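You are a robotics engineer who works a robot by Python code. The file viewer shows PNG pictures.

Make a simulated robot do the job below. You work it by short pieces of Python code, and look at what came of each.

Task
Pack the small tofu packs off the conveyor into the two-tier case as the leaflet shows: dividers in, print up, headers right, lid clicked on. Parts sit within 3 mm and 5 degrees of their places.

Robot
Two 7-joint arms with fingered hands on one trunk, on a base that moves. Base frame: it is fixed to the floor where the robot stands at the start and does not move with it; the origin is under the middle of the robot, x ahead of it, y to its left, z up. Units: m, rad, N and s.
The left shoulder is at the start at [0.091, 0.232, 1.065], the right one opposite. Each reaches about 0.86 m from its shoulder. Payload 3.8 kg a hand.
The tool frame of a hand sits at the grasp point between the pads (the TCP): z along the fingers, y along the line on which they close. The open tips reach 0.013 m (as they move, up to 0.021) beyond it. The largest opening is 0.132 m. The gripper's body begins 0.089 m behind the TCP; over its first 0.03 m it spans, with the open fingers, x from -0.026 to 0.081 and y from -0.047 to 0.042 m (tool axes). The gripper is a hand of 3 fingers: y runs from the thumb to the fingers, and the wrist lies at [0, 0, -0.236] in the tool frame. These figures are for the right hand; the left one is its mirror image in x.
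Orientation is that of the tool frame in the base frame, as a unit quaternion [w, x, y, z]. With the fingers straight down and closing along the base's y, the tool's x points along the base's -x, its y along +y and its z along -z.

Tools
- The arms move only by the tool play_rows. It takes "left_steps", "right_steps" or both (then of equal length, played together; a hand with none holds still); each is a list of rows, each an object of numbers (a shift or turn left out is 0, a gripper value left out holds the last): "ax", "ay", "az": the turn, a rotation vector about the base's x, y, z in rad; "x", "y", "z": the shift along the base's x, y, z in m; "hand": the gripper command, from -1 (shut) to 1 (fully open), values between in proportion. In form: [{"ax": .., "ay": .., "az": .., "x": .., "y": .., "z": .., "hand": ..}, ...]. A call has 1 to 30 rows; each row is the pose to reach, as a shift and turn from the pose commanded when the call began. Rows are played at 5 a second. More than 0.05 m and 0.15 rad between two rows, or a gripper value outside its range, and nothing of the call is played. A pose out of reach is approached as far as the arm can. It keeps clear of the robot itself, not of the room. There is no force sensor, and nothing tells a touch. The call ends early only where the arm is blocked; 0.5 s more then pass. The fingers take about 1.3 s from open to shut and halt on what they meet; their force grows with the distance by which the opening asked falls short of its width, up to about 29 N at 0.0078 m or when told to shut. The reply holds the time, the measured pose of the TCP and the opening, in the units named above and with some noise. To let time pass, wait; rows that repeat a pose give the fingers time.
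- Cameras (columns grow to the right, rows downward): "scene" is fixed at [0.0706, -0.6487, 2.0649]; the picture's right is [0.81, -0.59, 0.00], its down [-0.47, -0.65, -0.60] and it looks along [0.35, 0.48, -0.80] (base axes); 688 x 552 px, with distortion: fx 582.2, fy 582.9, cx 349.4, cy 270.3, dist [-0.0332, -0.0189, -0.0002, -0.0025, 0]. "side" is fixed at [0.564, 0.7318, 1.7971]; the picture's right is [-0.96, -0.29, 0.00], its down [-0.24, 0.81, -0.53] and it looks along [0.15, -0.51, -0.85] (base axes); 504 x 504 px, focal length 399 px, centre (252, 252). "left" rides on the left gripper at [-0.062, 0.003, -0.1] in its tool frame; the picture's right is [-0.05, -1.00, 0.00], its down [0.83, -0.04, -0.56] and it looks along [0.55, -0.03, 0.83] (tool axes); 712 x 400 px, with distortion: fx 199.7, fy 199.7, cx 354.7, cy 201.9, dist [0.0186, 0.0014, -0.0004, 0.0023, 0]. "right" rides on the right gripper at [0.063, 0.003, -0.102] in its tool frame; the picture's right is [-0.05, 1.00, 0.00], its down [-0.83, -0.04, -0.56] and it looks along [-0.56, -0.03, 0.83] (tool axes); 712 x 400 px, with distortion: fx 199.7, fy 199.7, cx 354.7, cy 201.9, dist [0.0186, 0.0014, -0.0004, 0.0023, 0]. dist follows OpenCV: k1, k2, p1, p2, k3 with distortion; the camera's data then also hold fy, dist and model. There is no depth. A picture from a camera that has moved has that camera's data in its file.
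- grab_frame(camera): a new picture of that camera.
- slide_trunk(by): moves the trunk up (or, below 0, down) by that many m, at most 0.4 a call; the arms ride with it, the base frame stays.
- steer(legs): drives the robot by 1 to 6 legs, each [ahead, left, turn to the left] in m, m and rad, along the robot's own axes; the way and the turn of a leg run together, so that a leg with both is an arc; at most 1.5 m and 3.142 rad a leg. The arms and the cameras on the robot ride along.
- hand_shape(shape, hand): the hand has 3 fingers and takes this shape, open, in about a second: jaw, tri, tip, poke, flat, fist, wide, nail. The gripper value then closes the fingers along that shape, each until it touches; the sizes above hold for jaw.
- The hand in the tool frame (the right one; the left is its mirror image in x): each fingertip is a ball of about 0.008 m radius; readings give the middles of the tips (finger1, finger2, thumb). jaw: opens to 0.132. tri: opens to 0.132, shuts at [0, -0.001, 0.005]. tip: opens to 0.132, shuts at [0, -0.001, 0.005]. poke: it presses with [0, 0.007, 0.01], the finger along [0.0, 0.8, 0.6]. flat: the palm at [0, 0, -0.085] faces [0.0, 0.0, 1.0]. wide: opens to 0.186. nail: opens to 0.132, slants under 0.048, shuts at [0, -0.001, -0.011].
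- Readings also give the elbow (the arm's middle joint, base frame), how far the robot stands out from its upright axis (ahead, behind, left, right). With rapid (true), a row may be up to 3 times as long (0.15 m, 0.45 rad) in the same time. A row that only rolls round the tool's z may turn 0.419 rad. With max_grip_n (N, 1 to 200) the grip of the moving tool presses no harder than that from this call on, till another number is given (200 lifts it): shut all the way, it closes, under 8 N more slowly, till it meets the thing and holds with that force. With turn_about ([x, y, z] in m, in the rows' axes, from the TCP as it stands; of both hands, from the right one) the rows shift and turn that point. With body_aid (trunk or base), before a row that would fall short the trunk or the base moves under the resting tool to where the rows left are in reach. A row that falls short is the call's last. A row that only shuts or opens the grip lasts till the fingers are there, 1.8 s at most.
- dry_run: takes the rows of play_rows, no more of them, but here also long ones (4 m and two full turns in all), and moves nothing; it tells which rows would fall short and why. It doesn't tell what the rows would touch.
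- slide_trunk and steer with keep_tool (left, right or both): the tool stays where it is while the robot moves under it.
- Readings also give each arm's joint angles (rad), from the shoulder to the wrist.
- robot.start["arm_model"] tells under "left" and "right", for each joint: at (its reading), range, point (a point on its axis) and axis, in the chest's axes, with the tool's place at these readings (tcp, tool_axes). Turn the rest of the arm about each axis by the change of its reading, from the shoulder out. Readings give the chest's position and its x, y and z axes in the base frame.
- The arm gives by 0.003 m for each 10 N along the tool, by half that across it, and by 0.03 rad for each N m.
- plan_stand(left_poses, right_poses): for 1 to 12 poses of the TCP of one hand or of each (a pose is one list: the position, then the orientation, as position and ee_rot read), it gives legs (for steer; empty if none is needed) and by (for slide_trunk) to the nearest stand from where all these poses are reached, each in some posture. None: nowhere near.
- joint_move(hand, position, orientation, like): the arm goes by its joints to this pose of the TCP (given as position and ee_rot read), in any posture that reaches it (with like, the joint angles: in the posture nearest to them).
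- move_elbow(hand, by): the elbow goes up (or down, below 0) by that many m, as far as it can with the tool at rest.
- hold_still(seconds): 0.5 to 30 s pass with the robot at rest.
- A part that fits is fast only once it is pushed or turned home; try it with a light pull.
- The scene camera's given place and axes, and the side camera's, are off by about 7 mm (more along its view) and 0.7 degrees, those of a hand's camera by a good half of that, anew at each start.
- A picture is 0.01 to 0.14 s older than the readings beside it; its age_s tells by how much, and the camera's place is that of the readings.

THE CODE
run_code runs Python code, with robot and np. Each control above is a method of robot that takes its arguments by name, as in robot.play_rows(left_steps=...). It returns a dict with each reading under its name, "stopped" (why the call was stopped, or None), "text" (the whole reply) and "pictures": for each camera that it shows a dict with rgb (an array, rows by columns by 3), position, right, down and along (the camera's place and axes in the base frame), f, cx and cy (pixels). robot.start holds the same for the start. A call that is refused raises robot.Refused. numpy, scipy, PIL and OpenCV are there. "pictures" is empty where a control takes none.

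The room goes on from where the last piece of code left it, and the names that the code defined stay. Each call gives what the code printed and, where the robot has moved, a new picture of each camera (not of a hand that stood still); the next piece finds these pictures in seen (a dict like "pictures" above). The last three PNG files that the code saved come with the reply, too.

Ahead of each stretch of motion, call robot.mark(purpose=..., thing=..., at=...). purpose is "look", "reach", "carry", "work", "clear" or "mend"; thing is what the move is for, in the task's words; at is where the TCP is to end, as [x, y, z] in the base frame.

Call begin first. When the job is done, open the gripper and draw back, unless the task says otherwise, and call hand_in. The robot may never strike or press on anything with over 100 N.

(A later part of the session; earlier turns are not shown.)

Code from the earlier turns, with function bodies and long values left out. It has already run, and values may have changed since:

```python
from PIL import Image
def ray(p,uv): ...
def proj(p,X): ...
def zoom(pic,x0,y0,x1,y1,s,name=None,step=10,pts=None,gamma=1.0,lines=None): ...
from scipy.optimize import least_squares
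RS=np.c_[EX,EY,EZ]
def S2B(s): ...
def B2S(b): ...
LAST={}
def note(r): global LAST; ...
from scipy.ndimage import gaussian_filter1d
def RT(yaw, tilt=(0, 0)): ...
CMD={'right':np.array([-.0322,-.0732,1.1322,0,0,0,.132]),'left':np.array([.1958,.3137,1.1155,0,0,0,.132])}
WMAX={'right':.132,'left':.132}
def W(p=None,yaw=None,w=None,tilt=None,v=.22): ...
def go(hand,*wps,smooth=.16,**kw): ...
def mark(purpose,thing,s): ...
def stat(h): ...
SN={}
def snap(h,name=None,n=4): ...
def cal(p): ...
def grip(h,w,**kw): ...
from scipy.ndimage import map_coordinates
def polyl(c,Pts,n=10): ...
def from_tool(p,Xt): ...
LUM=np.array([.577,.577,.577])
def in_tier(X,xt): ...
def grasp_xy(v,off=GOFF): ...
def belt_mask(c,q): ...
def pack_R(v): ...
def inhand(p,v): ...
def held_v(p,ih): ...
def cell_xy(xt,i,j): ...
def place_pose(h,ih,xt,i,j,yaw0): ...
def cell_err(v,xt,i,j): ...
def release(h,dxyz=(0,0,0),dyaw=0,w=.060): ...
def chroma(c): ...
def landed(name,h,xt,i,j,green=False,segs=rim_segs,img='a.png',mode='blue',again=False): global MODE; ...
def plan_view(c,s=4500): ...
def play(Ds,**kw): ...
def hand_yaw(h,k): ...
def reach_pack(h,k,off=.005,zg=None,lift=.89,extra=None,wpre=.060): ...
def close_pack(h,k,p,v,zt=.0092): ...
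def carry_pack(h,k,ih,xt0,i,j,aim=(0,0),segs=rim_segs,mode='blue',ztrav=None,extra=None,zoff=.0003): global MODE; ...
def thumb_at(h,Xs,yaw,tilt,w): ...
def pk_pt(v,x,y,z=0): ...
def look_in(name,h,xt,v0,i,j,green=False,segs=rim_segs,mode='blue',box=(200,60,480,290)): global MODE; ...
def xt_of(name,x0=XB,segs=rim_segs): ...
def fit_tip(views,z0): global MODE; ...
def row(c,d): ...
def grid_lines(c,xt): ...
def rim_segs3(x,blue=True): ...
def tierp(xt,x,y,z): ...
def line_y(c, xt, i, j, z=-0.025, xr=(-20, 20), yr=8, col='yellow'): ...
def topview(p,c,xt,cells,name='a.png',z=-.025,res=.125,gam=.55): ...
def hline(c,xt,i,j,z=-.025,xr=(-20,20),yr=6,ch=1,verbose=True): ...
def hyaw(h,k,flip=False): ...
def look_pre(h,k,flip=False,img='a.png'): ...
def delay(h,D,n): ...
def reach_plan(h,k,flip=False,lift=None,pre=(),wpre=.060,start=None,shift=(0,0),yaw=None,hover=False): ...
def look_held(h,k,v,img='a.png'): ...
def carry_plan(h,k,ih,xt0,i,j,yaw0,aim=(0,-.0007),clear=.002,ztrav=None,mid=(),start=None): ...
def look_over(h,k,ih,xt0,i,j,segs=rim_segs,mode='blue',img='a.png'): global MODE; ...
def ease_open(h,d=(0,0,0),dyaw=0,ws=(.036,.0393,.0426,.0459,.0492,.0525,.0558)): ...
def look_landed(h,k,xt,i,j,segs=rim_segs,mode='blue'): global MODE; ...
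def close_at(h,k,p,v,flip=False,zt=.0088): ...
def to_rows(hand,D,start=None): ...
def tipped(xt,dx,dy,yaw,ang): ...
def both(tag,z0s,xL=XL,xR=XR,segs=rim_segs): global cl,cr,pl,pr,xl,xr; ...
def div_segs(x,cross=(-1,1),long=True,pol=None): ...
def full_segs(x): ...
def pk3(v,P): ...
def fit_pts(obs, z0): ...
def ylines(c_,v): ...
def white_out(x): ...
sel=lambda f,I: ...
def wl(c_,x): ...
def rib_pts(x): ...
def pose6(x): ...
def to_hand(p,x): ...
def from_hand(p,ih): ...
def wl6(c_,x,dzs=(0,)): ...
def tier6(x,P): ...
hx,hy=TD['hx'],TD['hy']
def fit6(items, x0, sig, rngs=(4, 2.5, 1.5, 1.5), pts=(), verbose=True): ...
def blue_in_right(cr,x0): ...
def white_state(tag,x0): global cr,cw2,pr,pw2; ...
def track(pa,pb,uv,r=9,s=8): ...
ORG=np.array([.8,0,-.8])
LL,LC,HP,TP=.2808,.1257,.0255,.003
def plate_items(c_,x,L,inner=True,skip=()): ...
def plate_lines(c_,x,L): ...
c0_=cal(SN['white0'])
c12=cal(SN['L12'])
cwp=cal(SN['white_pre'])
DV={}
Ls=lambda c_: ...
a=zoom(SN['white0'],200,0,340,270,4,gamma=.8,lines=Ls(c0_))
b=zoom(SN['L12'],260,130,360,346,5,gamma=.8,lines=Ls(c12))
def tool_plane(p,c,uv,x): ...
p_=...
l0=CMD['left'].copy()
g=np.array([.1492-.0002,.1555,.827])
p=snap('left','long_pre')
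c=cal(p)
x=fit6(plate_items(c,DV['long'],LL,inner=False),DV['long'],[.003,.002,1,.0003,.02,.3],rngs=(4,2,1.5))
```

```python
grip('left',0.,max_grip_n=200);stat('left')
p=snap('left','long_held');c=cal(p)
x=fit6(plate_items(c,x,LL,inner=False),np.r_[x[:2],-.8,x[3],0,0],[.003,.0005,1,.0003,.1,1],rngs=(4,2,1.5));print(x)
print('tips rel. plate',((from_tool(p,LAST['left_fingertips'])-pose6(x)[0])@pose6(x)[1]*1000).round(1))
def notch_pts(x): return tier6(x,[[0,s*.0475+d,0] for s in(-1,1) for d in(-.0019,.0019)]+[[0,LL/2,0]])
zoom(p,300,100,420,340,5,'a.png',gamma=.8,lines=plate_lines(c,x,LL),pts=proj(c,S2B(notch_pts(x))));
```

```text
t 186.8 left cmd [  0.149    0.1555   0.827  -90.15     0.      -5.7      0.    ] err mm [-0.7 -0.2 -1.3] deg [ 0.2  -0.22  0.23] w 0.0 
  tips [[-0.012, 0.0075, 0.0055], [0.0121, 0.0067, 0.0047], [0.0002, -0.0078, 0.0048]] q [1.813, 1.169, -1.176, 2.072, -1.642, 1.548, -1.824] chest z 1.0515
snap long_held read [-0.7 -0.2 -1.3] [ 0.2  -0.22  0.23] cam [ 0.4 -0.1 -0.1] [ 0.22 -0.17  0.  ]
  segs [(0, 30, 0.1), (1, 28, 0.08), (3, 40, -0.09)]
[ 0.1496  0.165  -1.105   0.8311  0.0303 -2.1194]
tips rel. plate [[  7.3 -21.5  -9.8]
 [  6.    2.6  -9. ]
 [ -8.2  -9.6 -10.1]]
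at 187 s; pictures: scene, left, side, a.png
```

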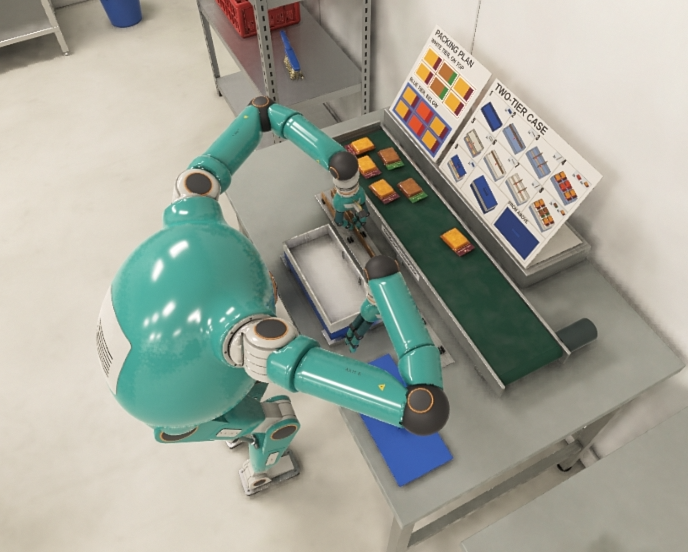

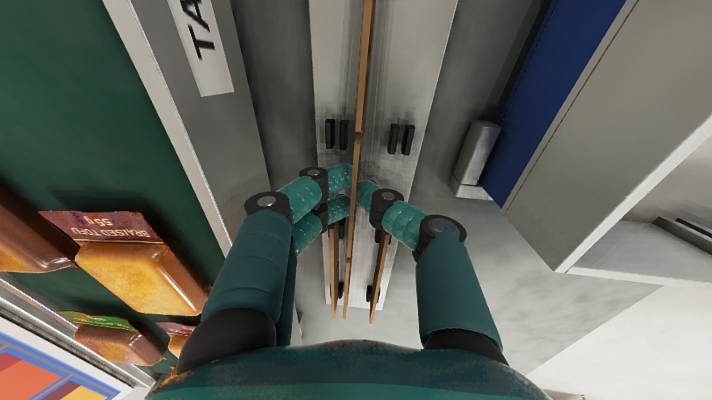

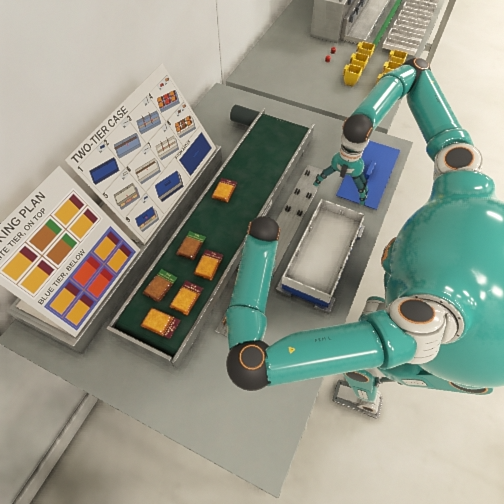

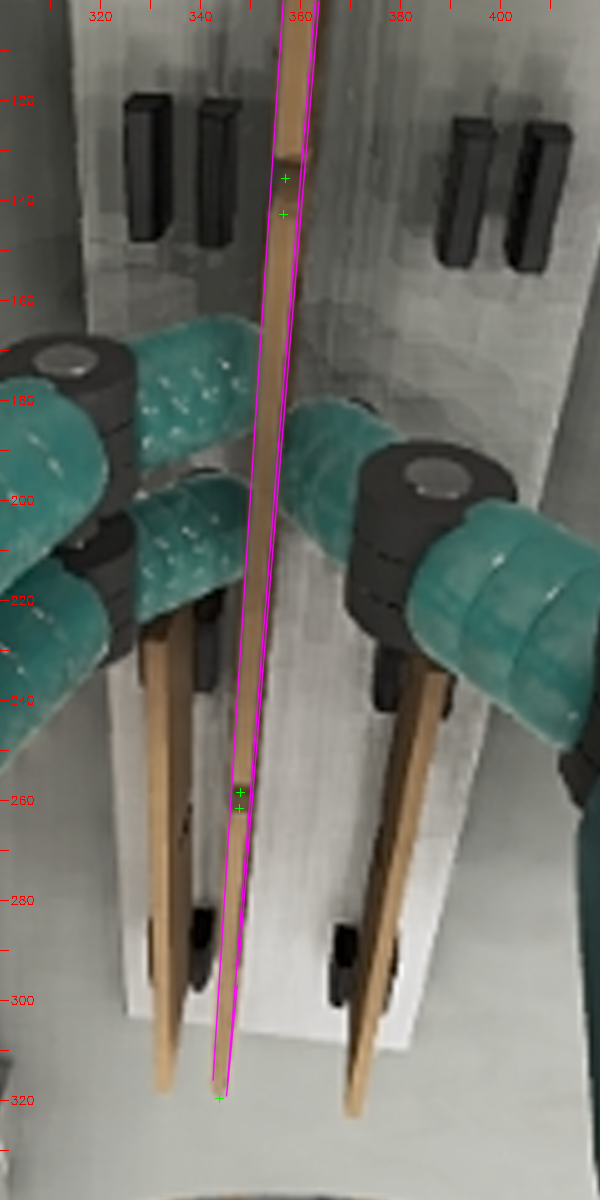

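```python
def fit_long(c,x0,uv,sig=(.003,.003,1,.002,1,3),rngs=(3,2,1.5)):
    pts=[(c,P,np.array(q,float)) for P,q in zip([[0,-.0475,0],[0,.0475,0],[0,LL/2,0]],uv)]
    return fit6(plate_items(c,x0,LL,inner=False),x0,sig,rngs=rngs,pts=pts)
x=fit_long(c,np.r_[x[0],.163,x[2:]],[[357.3,135.3],[348,259.8],[343.7,319]],sig=(.003,.003,1,.0004,1,2));print(x)
ihD=to_hand(p,x)
def pose_for(h,ih,xd,yaw0,tilt,bias=(0,0,0)):
    # hand command that brings the held part's origin and heading to xd=[x,y,yaw,z]
    Rm=RT(yaw0,tilt)@ih[1];yw=yaw0+xd[2]-np.degrees(np.arctan2(Rm[1,0],Rm[0,0]))
    return np.array([xd[0],xd[1],xd[3]])-RT(yw,tilt)@ih[0]-bias,yw
XWL=np.array([.0019,.0010,-.3,.8808])
tp,yw=pose_for('left',ihD,[XWL[0],XWL[1],XWL[2],XWL[3]+.0045+HP],-90,(0,-5.7),bias=(-.0004,-.0004,0));print(tp,yw)
l0=CMD['left'].copy();mark('carry','long divider',[tp[0],tp[1],XWL[3]-.0083-.004])
go('left',W(l0[:3]+[0,0,.035],v=.08),W([.135,.14,.915],v=.14),W([tp[0]+.012,tp[1]+.01,.922],yaw=yw,v=.18),W(tp+[0,0,.008],v=.07),W(tp,v=.04));stat('left')
p=snap('left','long_over');c=cal(p);pr=snap('right','long_overR');cr=cal(pr)
x=from_hand(p,ihD);print(x)
zoom(p,200,0,520,340,3.5,'a.png',gamma=1.1,lines=plate_lines(c,x,LL)+wl6(c,XWL),pts=proj(c,S2B(notch_pts(x))));zoom(pr,290,230,490,400,6,'b.png',gamma=1,lines=plate_lines(cr,x,LL)+wl6(cr,XWL));
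```

```text
segs [(0, 30, 0.09), (1, 27, 0.09), (3, 40, -0.09)]
[ 0.1496  0.1629 -1.1082  0.8311  0.1813 -2.1649]
[ 0.0017 -0.0062  0.906 ] -89.2309189593517
t 190.1 left cmd [  0.0017  -0.0062   0.906  -89.2309   0.      -5.7      0.    ] err mm [-1.   0.2 -0.2] deg [0.22 0.27 0.04] w 0.0 
  tips [[-0.012, 0.0075, 0.0055], [0.0121, 0.0067, 0.0047], [-0.0004, -0.0068, 0.0029]] q [2.169, 0.686, -1.164, 2.215, -1.41, 1.667, -1.105] chest z 1.0516
snap long_over read [-1.   0.2 -0.2] [0.22 0.27 0.04] cam [-1.1  1.   1.5] [0.2  0.11 0.22]
snap long_overR read [ 0.6 -0.5 -0.3] [-0.07 -0.09  0.08] cam [-0.7  0.1  0.4] [-0.03 -0.01 -0.  ]
[ 0.0013  0.002  -0.1764  0.9114  0.1177 -1.7814]
at 190 s; pictures: scene, left, side, a.png, b.png
```

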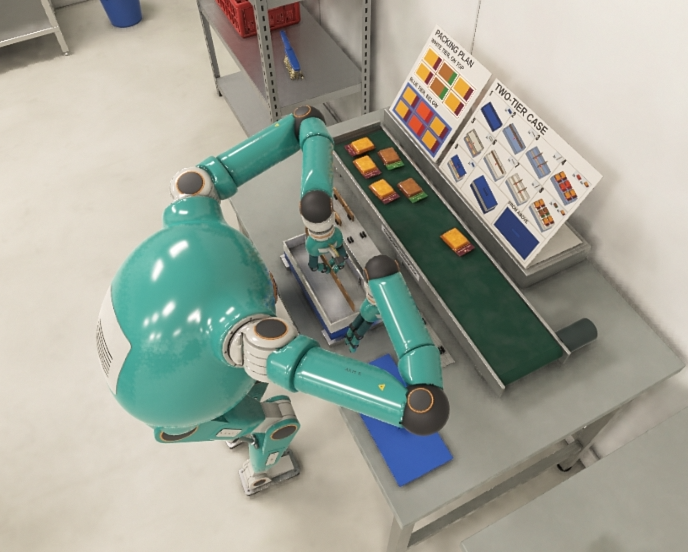

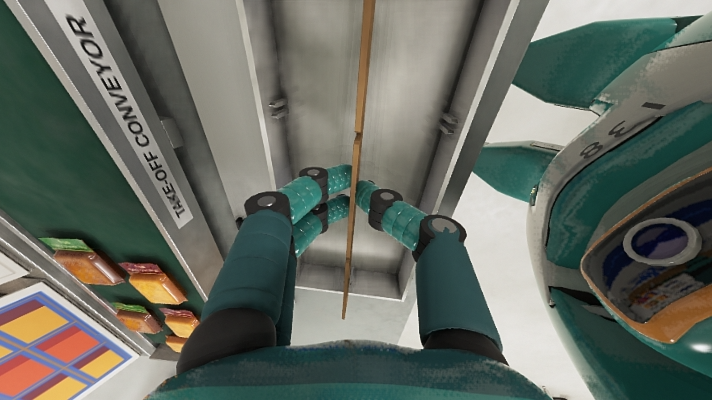

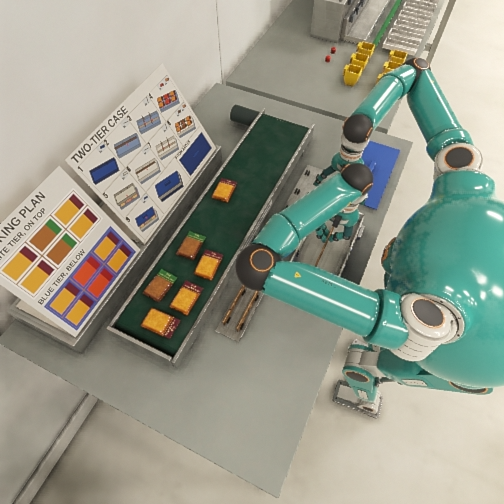

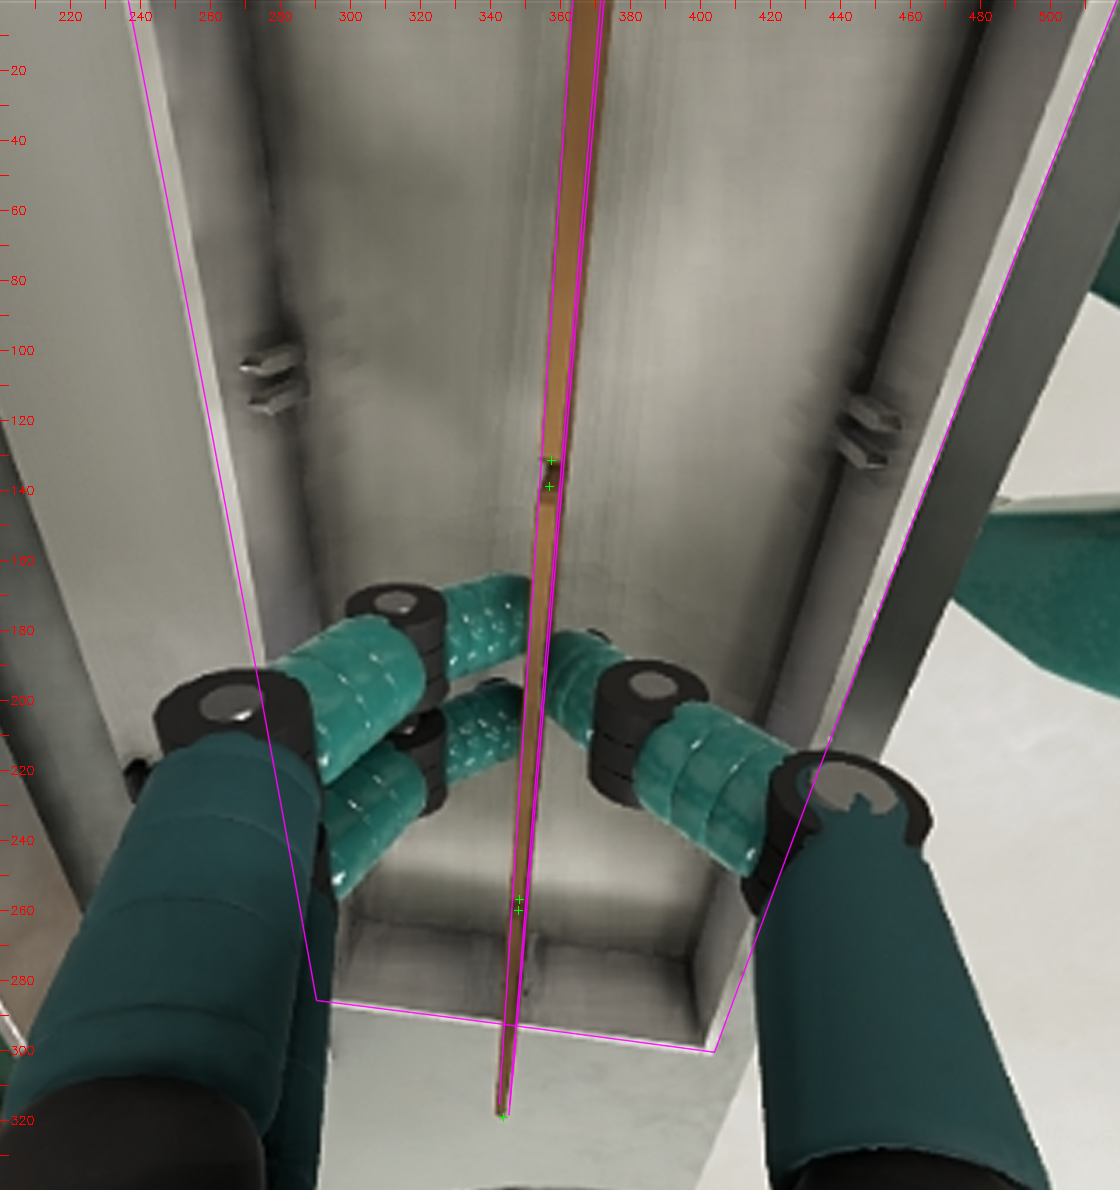

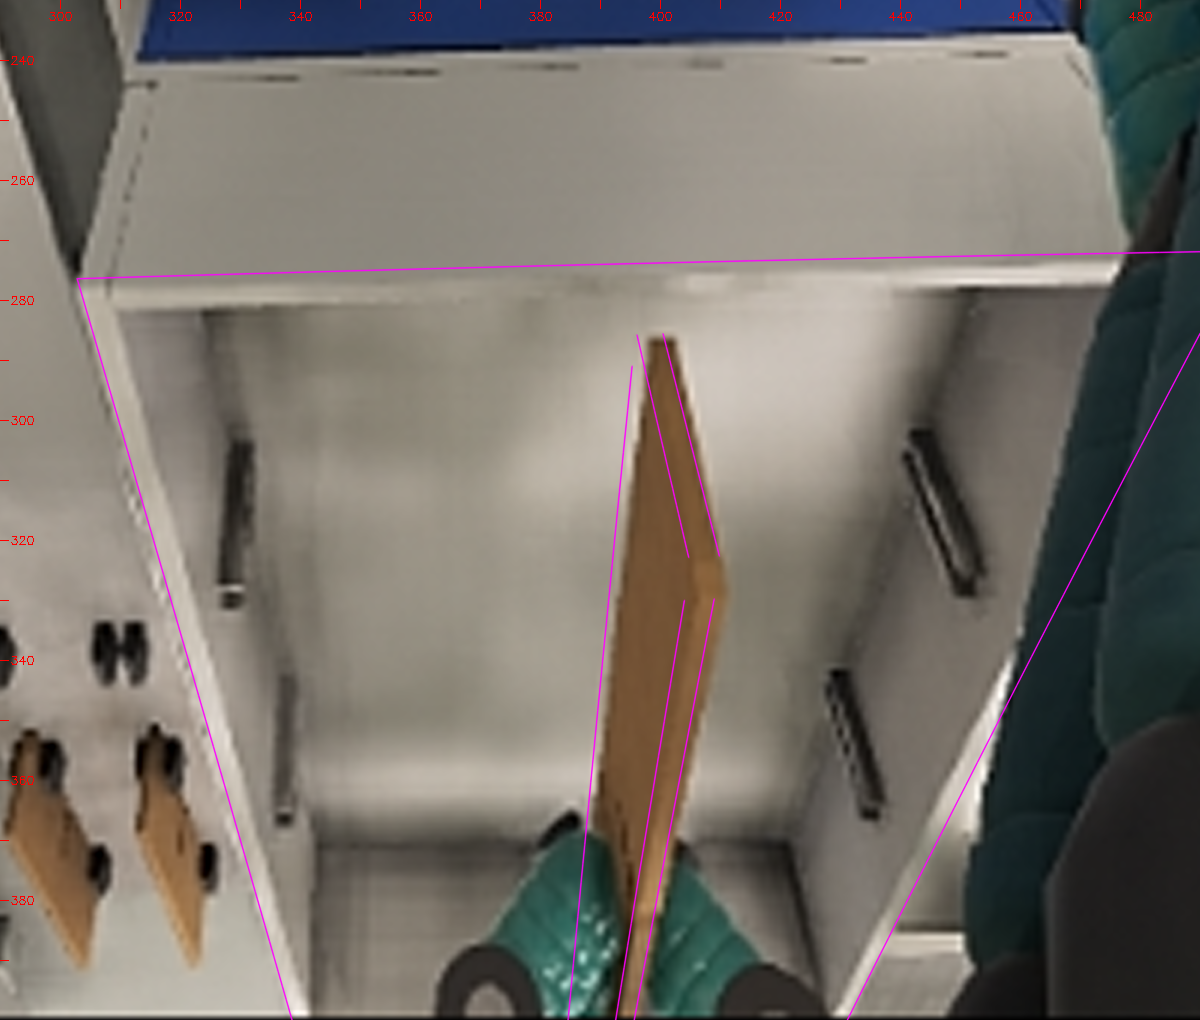

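```python
def wrim_items(c_,which='FNLR',inner=True,outer=True):
    it=[];t=.004
    E={'F':([1,1],[1,-1]),'R':([1,-1],[-1,-1]),'N':([-1,-1],[-1,1]),'L':([-1,1],[1,1])}
    for k in which:
        a,b=E[k]
        if outer:it.append((c_,[a[0]*hx,a[1]*hy,0],[b[0]*hx,b[1]*hy,0],None if k in 'FN' else LUM))
        if inner:it.append((c_,[a[0]*(hx-t),a[1]*(hy-t),0],[b[0]*(hx-t),b[1]*(hy-t),0],-LUM))
    return it
S4=[.003,.003,.5,.002,.003,.003]
def wfit(c_,x0,which='FNLR',pts=(),rngs=(2.5,1.5,1.5),sig=S4,verbose=True,extra=()): return fit6(wrim_items(c_,which)+list(extra),np.r_[x0[:4],0,0],sig,rngs=rngs,pts=pts,verbose=verbose)[:4]
def rib_y(c_,xt,j,sides=(1,-1)):
    # centre of the groove from the mirror symmetry of the rib pair's picture
    out=[]
    for sx in sides:
        s=np.arange(-11,11.01,.05);P=[]
        for xw,z in[(62.0,z) for z in np.arange(-30,-13,2.)]:
            uv=proj(c_,S2B(tier6(xt,np.c_[np.full(len(s),sx*xw),j*47.5+s,np.full(len(s),z)]*1e-3)))
            P.append(map_coordinates(c_['rgb'].astype(np.float32).sum(2),[uv[:,1],uv[:,0]],order=3))
        g=np.gradient(gaussian_filter1d(np.mean(P,0),4));f=lambda y:np.interp(y,s,g);cs=np.arange(-3,3,.02)
        sc=f(cs-5.4)-f(cs-1.85)+f(cs+1.85)-f(cs+5.4);out.append(cs[sc.argmax()])
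    return np.array(out)
xtL=wfit(c,XWL,'FNL');print('tier L',xtL,'groove y',rib_y(c,xtL,-1))
xtR=wfit(cr,[.0015,.0018,-.3,.8812],'FNR',sig=[.003,.003,.5,.002,.003,.003]);print('tier R',xtR)
def show_plate(x,xt,L):
    print('   ends (right top, right bottom, left top, left bottom), mm in the tier:',in_tier(tier6(x,[[0,-L/2,0],[0,-L/2,-HP],[0,L/2,0],[0,L/2,-HP]]),xt).round(1).tolist(),'tilt',x[4:].round(2))
xL=fit_long(c,x,[[357.3,134.8],[348,259.6],[343.2,319]],sig=(.003,.003,1,.0004,1,2));print(xL);show_plate(xL,xtL,LL)
endp=[(cr,[0,-LL/2,-HP],np.array([400.3,286.2])),(cr,[0,-LL/2,0],np.array([407.9,323.3]))]
xR=fit6(plate_items(cr,xL,LL),xL,[.003,.003,.3,.001,.3,2],rngs=(3,2,1.5),pts=endp);print(xR);show_plate(xR,xtR,LL)
zoom(p,230,0,480,330,3.5,'a.png',gamma=1.1,lines=plate_lines(c,xL,LL)+wl6(c,xtL),pts=proj(c,S2B(np.vstack([notch_pts(xL),tier6(xtL,[[s*.062,-.0475,z] for s in(-1,1) for z in(-.03,-.014)])]))));zoom(pr,290,230,490,400,6,'b.png',gamma=1,lines=plate_lines(cr,xR,LL)+wl6(cr,xtR));
```

```text
segs [(0, 16, 0.16), (1, 15, -0.15), (2, 22, 0.17), (3, 25, -0.16), (4, 36, -0.04), (5, 38, 0.04)]
tier L [ 0.0022  0.0015 -0.3484  0.8819] groove y [1.7  2.14]
  segs [(0, 31, 0.07), (1, 36, -0.07), (2, 16, 0.1), (3, 23, -0.01), (4, 32, 0.12), (5, 26, -0.17)]
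tier R [ 0.002   0.0023 -0.2383  0.8813]
  segs [(0, 30, 0.31), (1, 27, -0.01), (3, 40, -0.01)]
[ 0.0017  0.0017 -0.4122  0.9115  0.1882  0.2976]
   ends (right top, right bottom, left top, left bottom), mm in the tier: [[-0.7, -140.2, 29.1], [-0.8, -140.1, 3.6], [-0.4, 140.6, 30.0], [-0.5, 140.7, 4.5]] tilt [0.19 0.3 ]
  segs [(0, 9, -0.01), (1, 19, 0.01), (2, 10, -0.15), (3, 40, 0.09), (4, 32, -0.28)]
[ 0.0011  0.0039 -0.4258  0.9122 -0.0102 -0.0437]
   ends (right top, right bottom, left top, left bottom), mm in the tier: [[-1.4, -138.8, 30.8], [-1.3, -138.8, 5.3], [-0.4, 142.0, 30.8], [-0.4, 142.0, 5.3]] tilt [-0.01 -0.04]
at 190 s; pictures: a.png, b.png
```

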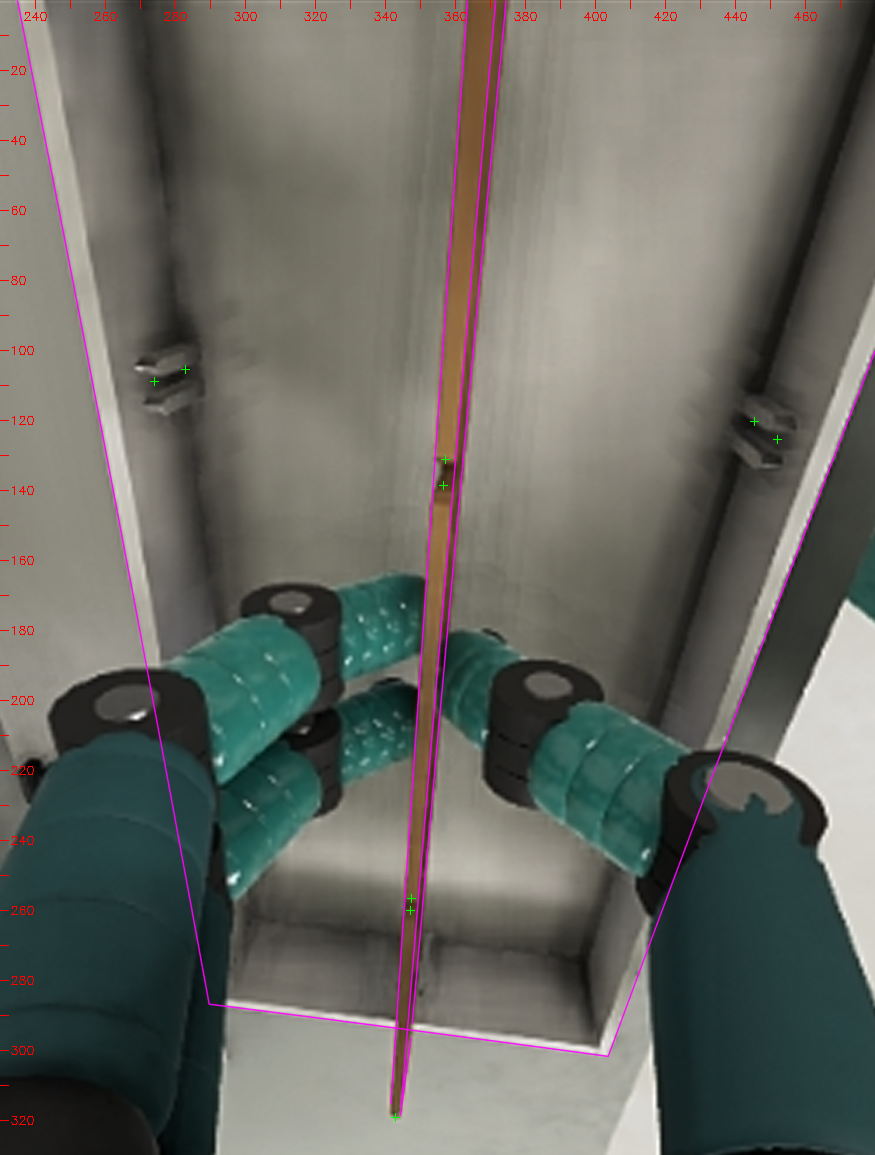

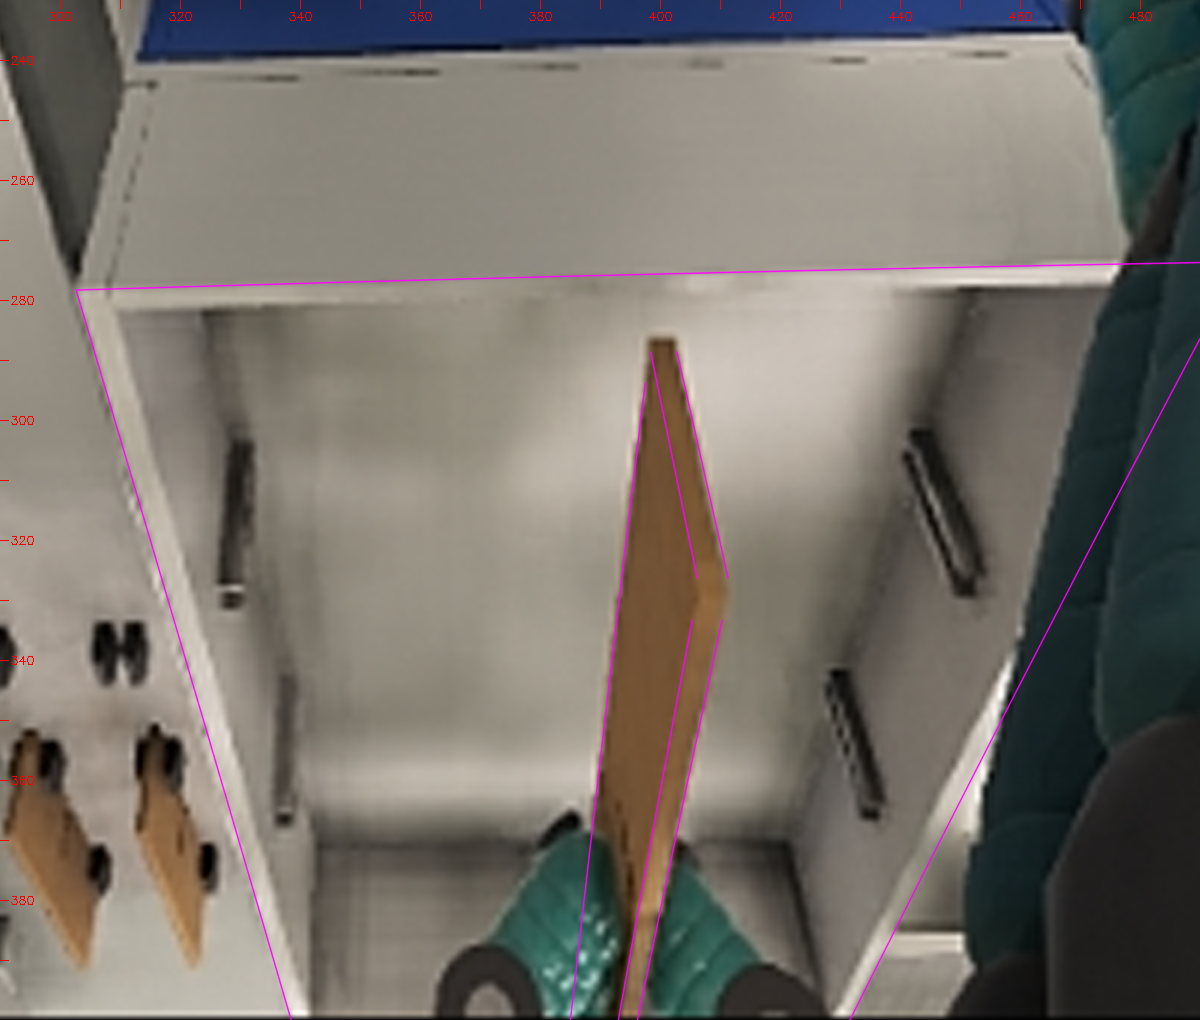

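```python
l0=CMD['left'].copy()
go('left',W(l0[:3]+[.0007,0,-.001],yaw=l0[3]+.07,v=.01),W(l0[:3]+[.0007,0,-.011],v=.02),smooth=.08);stat('left')
def long_state(tag,x0,endpx=None):
    global p,c,pr,cr,xtL,xL
    p=snap('left','long'+tag);c=cal(p);pr=snap('right','longR'+tag);cr=cal(pr)
    xtL=wfit(c,[.0020,.0015,-.33,.8815],'FNL');print('tier L',xtL)
    xL=from_hand(p,ihD);show_plate(xL,xtL,LL)
    zoom(p,230,0,480,330,3.5,'a.png',gamma=1.1,lines=plate_lines(c,xL,LL)+wl6(c,xtL),pts=proj(c,S2B(np.vstack([notch_pts(xL),tier6(xtL,[[s*.062,-.0475,z] for s in(-1,1) for z in(-.03,-.014)])]))));zoom(pr,350,250,450,400,6,'b.png',gamma=1)
ihD=to_hand(p,xL);long_state('_enter',None)
```

```text
t 191.7 left cmd [  0.0024  -0.0062   0.895  -89.1609   0.      -5.7      0.    ] err mm [-0.1  0.4  0.7] deg [-0.08 -0.08  0.12] w 0.0 
  tips [[-0.012, 0.0075, 0.0055], [0.0126, 0.007, 0.0043], [-0.0004, -0.0068, 0.0029]] q [2.149, 0.686, -1.18, 2.229, -1.445, 1.655, -1.101] chest z 1.0516
snap long_enter read [-0.1  0.4  0.7] [-0.08 -0.08  0.12] cam [-0.2  1.   1.9] [ 0.01 -0.14  0.12]
snap longR_enter read [ 0.6 -0.6 -0.3] [-0.07 -0.09  0.08] cam [-0.7  0.1  0.4] [-0.03 -0.01 -0.01]
  segs [(1, 6, 0.03), (2, 20, 0.15), (3, 24, -0.15), (4, 35, -0.07), (5, 36, 0.08)]
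tier L [ 0.0023  0.0041 -0.305   0.8805]
   ends (right top, right bottom, left top, left bottom), mm in the tier: [[0.9, -142.6, 20.8], [0.9, -142.7, -4.7], [1.1, 138.2, 20.5], [1.1, 138.1, -5.0]] tilt [-0.06 -0.  ]
at 192 s; pictures: scene, left, side, a.png, b.png
```

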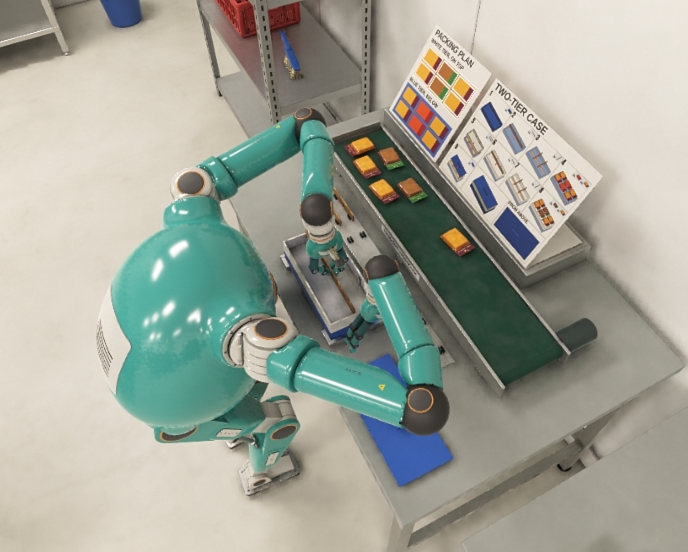

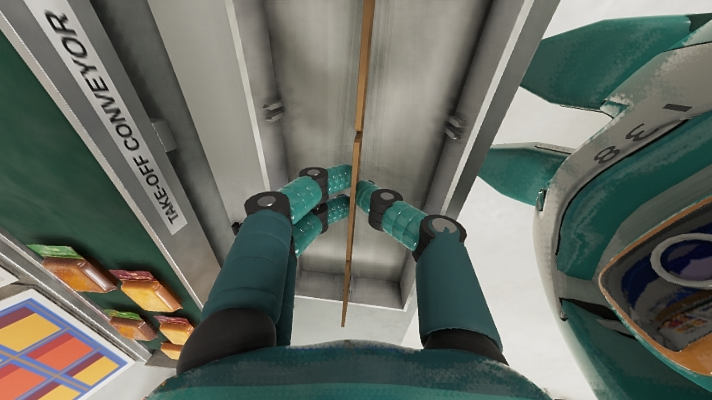

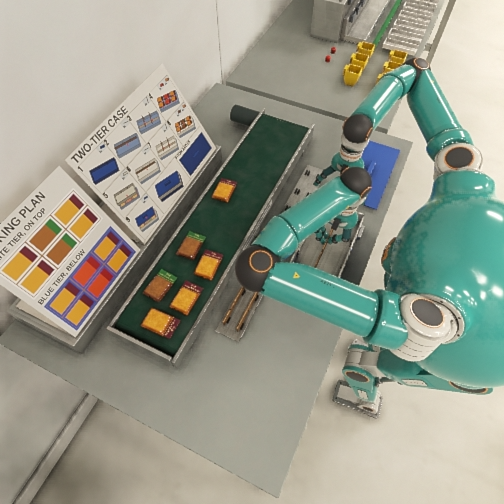

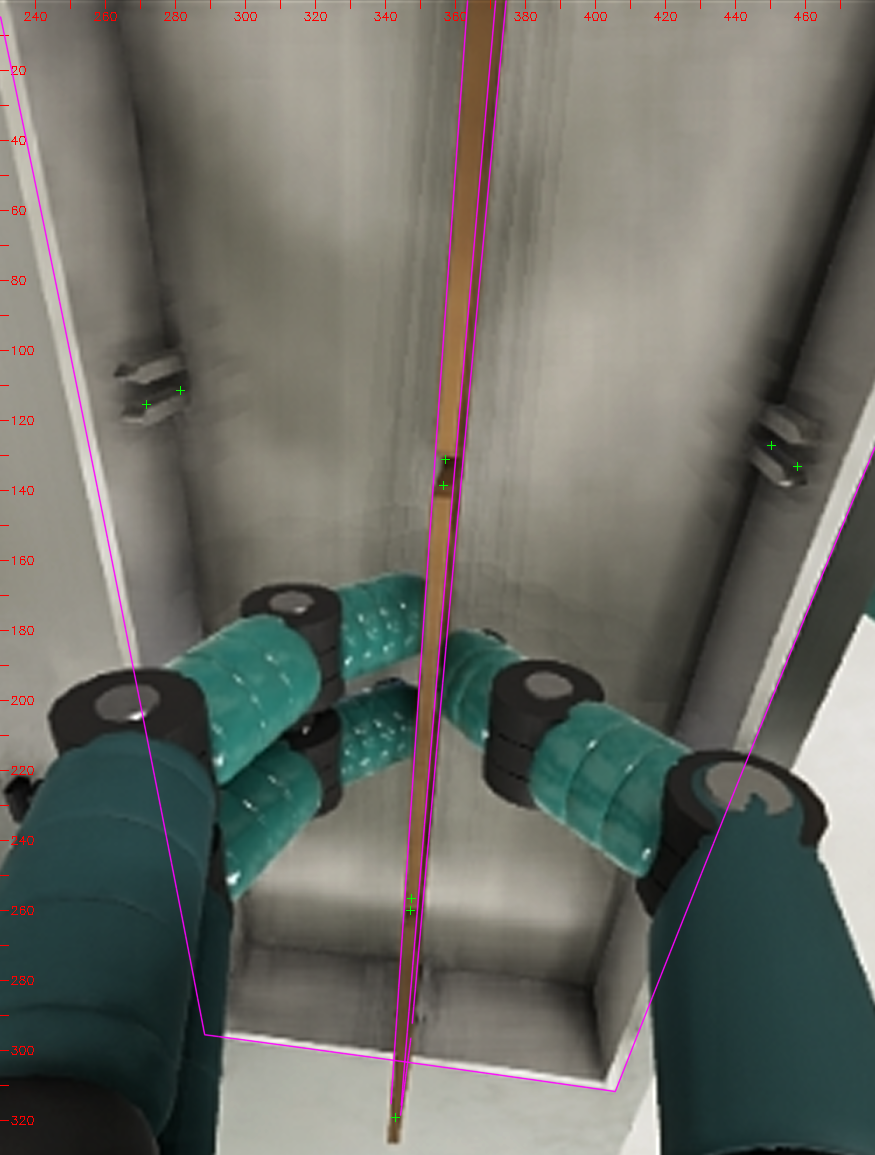

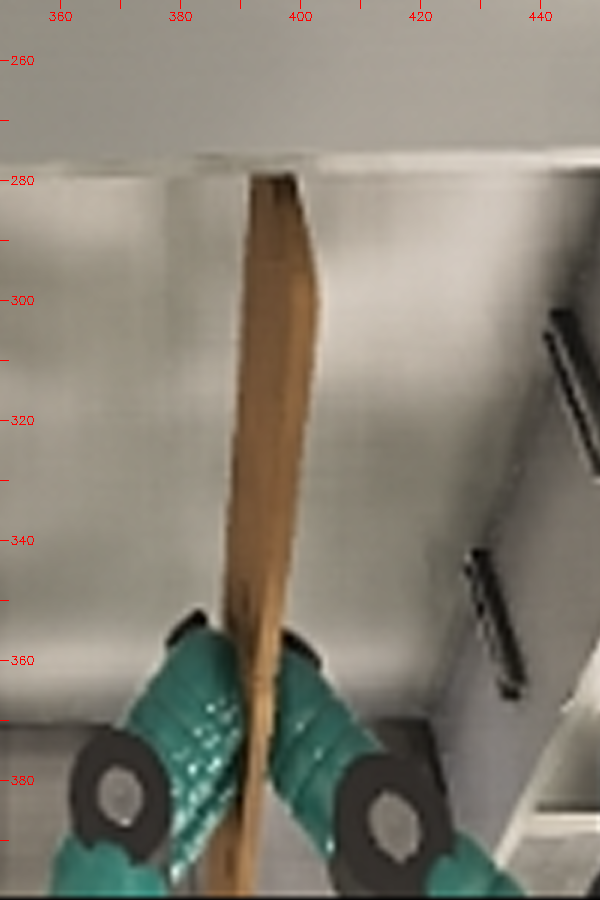

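```python
a=zoom(pr,380,270,415,310,20,gamma=.8);b=zoom(p,328,290,363,330,20,gamma=.8);Image.fromarray(np.hstack([a,b])).save('a.png')
a=zoom(SN['long_overR'],385,280,420,330,16,gamma=.8);b=zoom(p,340,115,375,165,16,gamma=.8);Image.fromarray(np.hstack([a,b])).save('b.png')
for nm in('long_over','long_enter'):
    im=SN[nm]['rgb'].astype(float);print(nm,[(v,int(im[v,355:359].mean((0,1)))) for v in range(127,146)])
```

```text
long_over [(127, 120), (128, 121), (129, 122), (130, 124), (131, 96), (132, 88), (133, 77), (134, 77), (135, 82), (136, 75), (137, 69), (138, 64), (139, 69), (140, 75), (141, 93), (142, 90), (143, 88), (144, 102), (145, 118)]
long_enter [(127, 126), (128, 125), (129, 113), (130, 108), (131, 74), (132, 74), (133, 72), (134, 77), (135, 74), (136, 67), (137, 61), (138, 61), (139, 79), (140, 79), (141, 74), (142, 98), (143, 124), (144, 122), (145, 123)]
at 192 s; pictures: a.png, b.png
```

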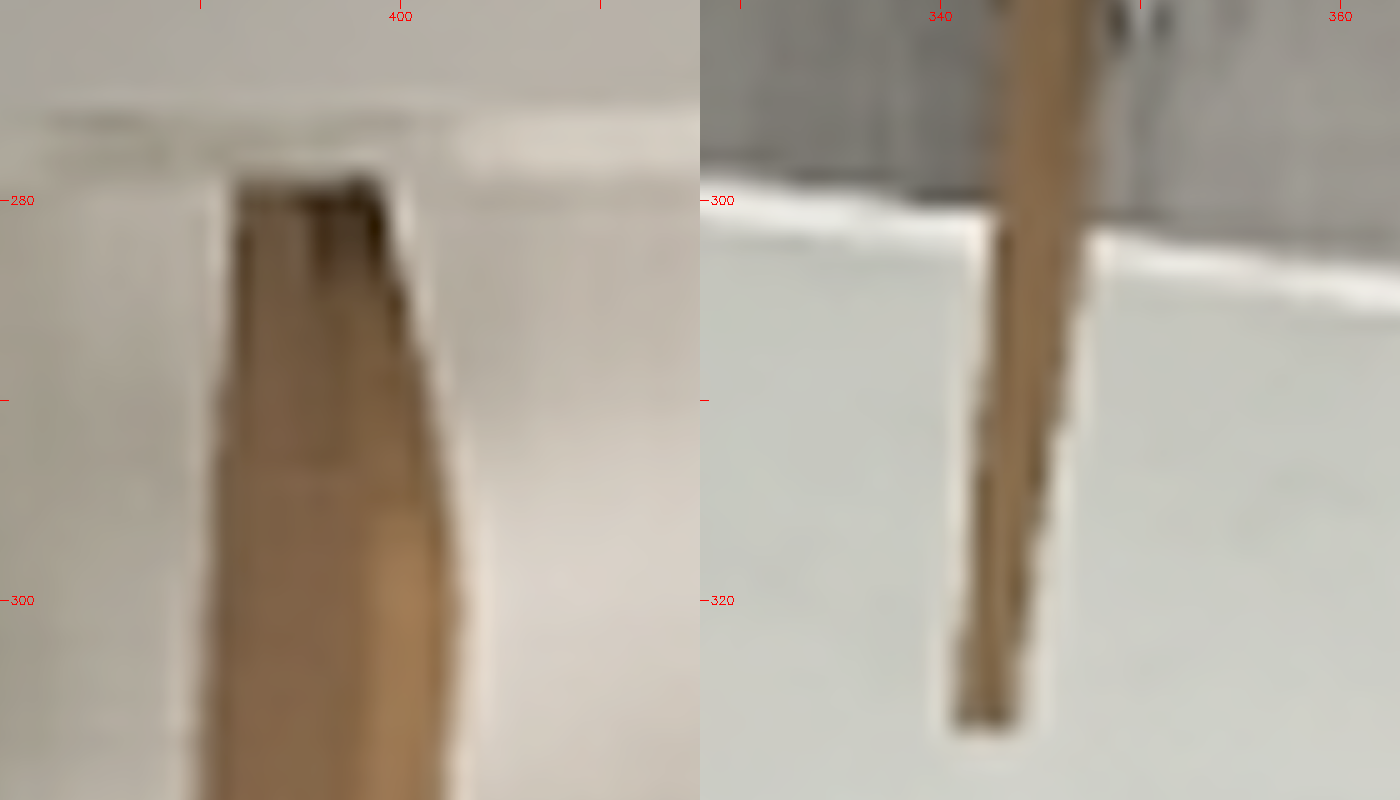

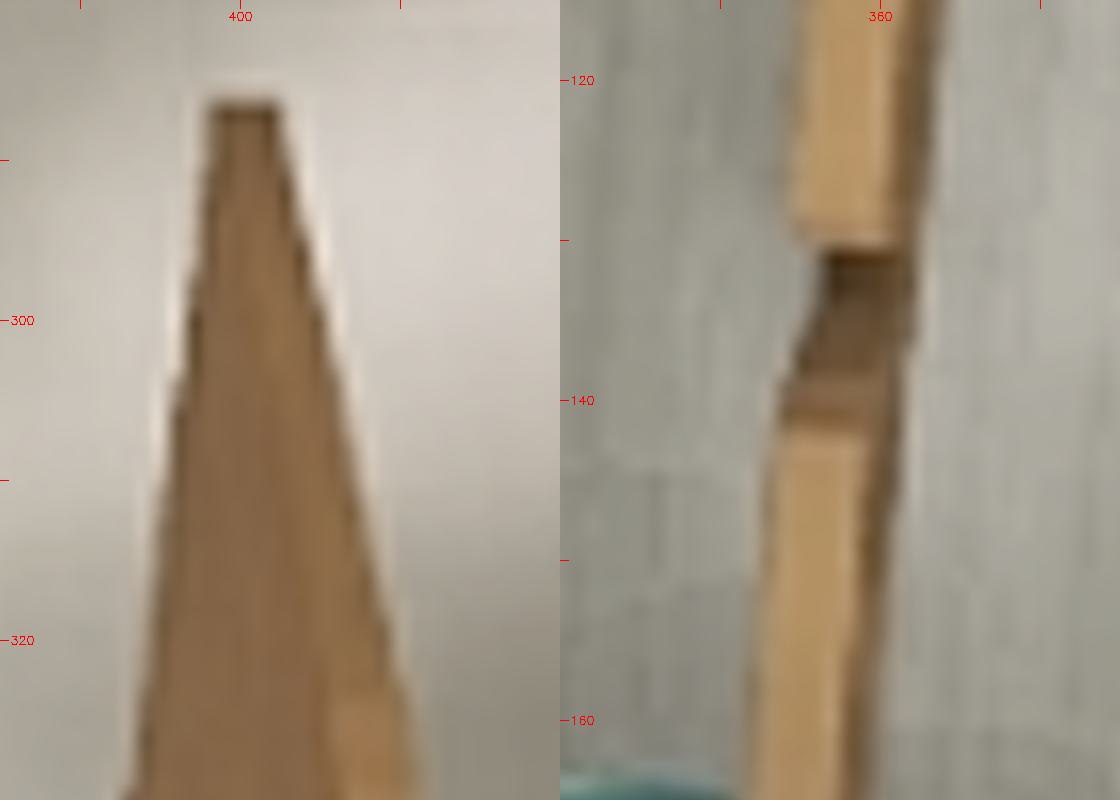

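```python
def in_frame(xt,x): # pose x given in the tier's frame -> station
    t,Rm=pose6(xt);q=Rm@np.array([x[0],x[1],x[3]])+t;return np.array([q[0],q[1],x[2]+xt[2],q[2],x[4],x[5]])
def solve_pts(obs,x0,sig):
    x0=np.array(x0,float);sig=np.array(sig,float)
    f=lambda z:np.concatenate([(proj(c_,S2B(tier6(in_frame(xt_,x0+z*sig),[P])))[0]-q)/.3 for c_,xt_,P,q in obs]+[z])
    so=least_squares(f,np.zeros(6));return x0+so.x*sig,so.fun[:-6]*.3
xtL=wfit(c,[.0022,.0019,-.33,.8818],'FNL',rngs=(3,2,1.5),sig=[.003,.0003,.5,.002,.003,.003]);print(xtL)
zoom(p,250,95,480,150,6,'a.png',gamma=1,pts=proj(c,S2B(tier6(xtL,[[s*.0625,-.0475+d,z] for s in(-1,1) for d in(-.0036,.0036) for z in(-.034,-.010)]))))
obs=[(c,xtL,[0,-.0475,0],[357.2,135.3]),(c,xtL,[0,LL/2,0],[342.2,326.5]),(cr,xtR,[0,-LL/2,0],[400.6,295.5])]
xs,r=solve_pts(obs,[0,.001,0,.019,2.6,0],[.003,.003,1,.003,2,.3]);print(xs,r.round(2));show_plate(xs,[0,0,0,0],LL)
```

```text
segs [(0, 16, 0.07), (1, 15, -0.16), (2, 21, 0.16), (3, 22, -0.19), (4, 35, -0.07), (5, 37, 0.09)]
[ 0.0033  0.0003 -0.2798  0.8826]
[-0.0002  0.0026 -0.07    0.0178  3.0139  0.0002] [ 0.36 -0.05 -0.22 -0.   -0.3   0.11]
   ends (right top, right bottom, left top, left bottom), mm in the tier: [[-0.4, -137.6, 10.4], [-0.4, -136.3, -15.1], [-0.1, 142.8, 25.1], [-0.1, 144.1, -0.3]] tilt [3.01 0.  ]
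at 192 s; pictures: a.png
```

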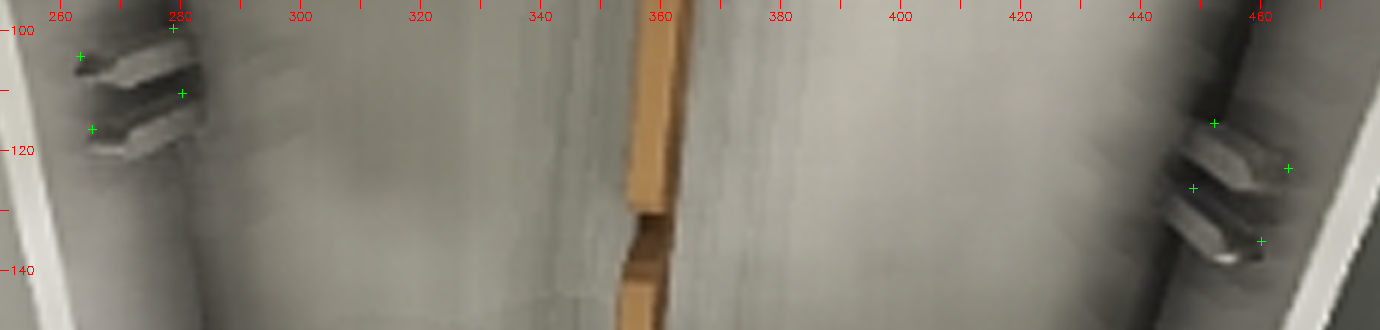

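```python
l0=CMD['left'].copy();mark('mend','long divider',l0[:3]+[0,-.0027,0])
go('left',W(l0[:3]+[0,-.0027,.0003],v=.008),smooth=.08);stat('left')
p=snap('left','long_sh');c=cal(p);pr=snap('right','longR_sh');cr=cal(pr)
a=zoom(pr,380,270,415,310,18,gamma=.8);b=zoom(p,328,290,363,330,18,gamma=.8);Image.fromarray(np.hstack([a,b])).save('a.png')
zoom(p,250,95,480,150,6,'b.png',gamma=1);
```

```text
t 192.6 left cmd [  0.0024  -0.0089   0.8953 -89.1609   0.      -5.7      0.    ] err mm [-0.   1.  -1.2] deg [-0.32 -0.02 -0.06] w 0.0 
  tips [[-0.012, 0.0075, 0.0055], [0.0126, 0.007, 0.0043], [-0.0004, -0.0068, 0.0029]] q [2.147, 0.679, -1.182, 2.225, -1.449, 1.651, -1.098] chest z 1.0516
snap long_sh read [-0.   1.  -1.2] [-0.32 -0.02 -0.06] cam [-1.   0.6 -1.1] [-0.16 -0.14  0.22]
snap longR_sh read [ 0.6 -0.5 -0.3] [-0.07 -0.09  0.08] cam [-0.6  0.2  0.4] [-0.04 -0.02 -0.01]
at 193 s; pictures: scene, side, a.png, b.png
```

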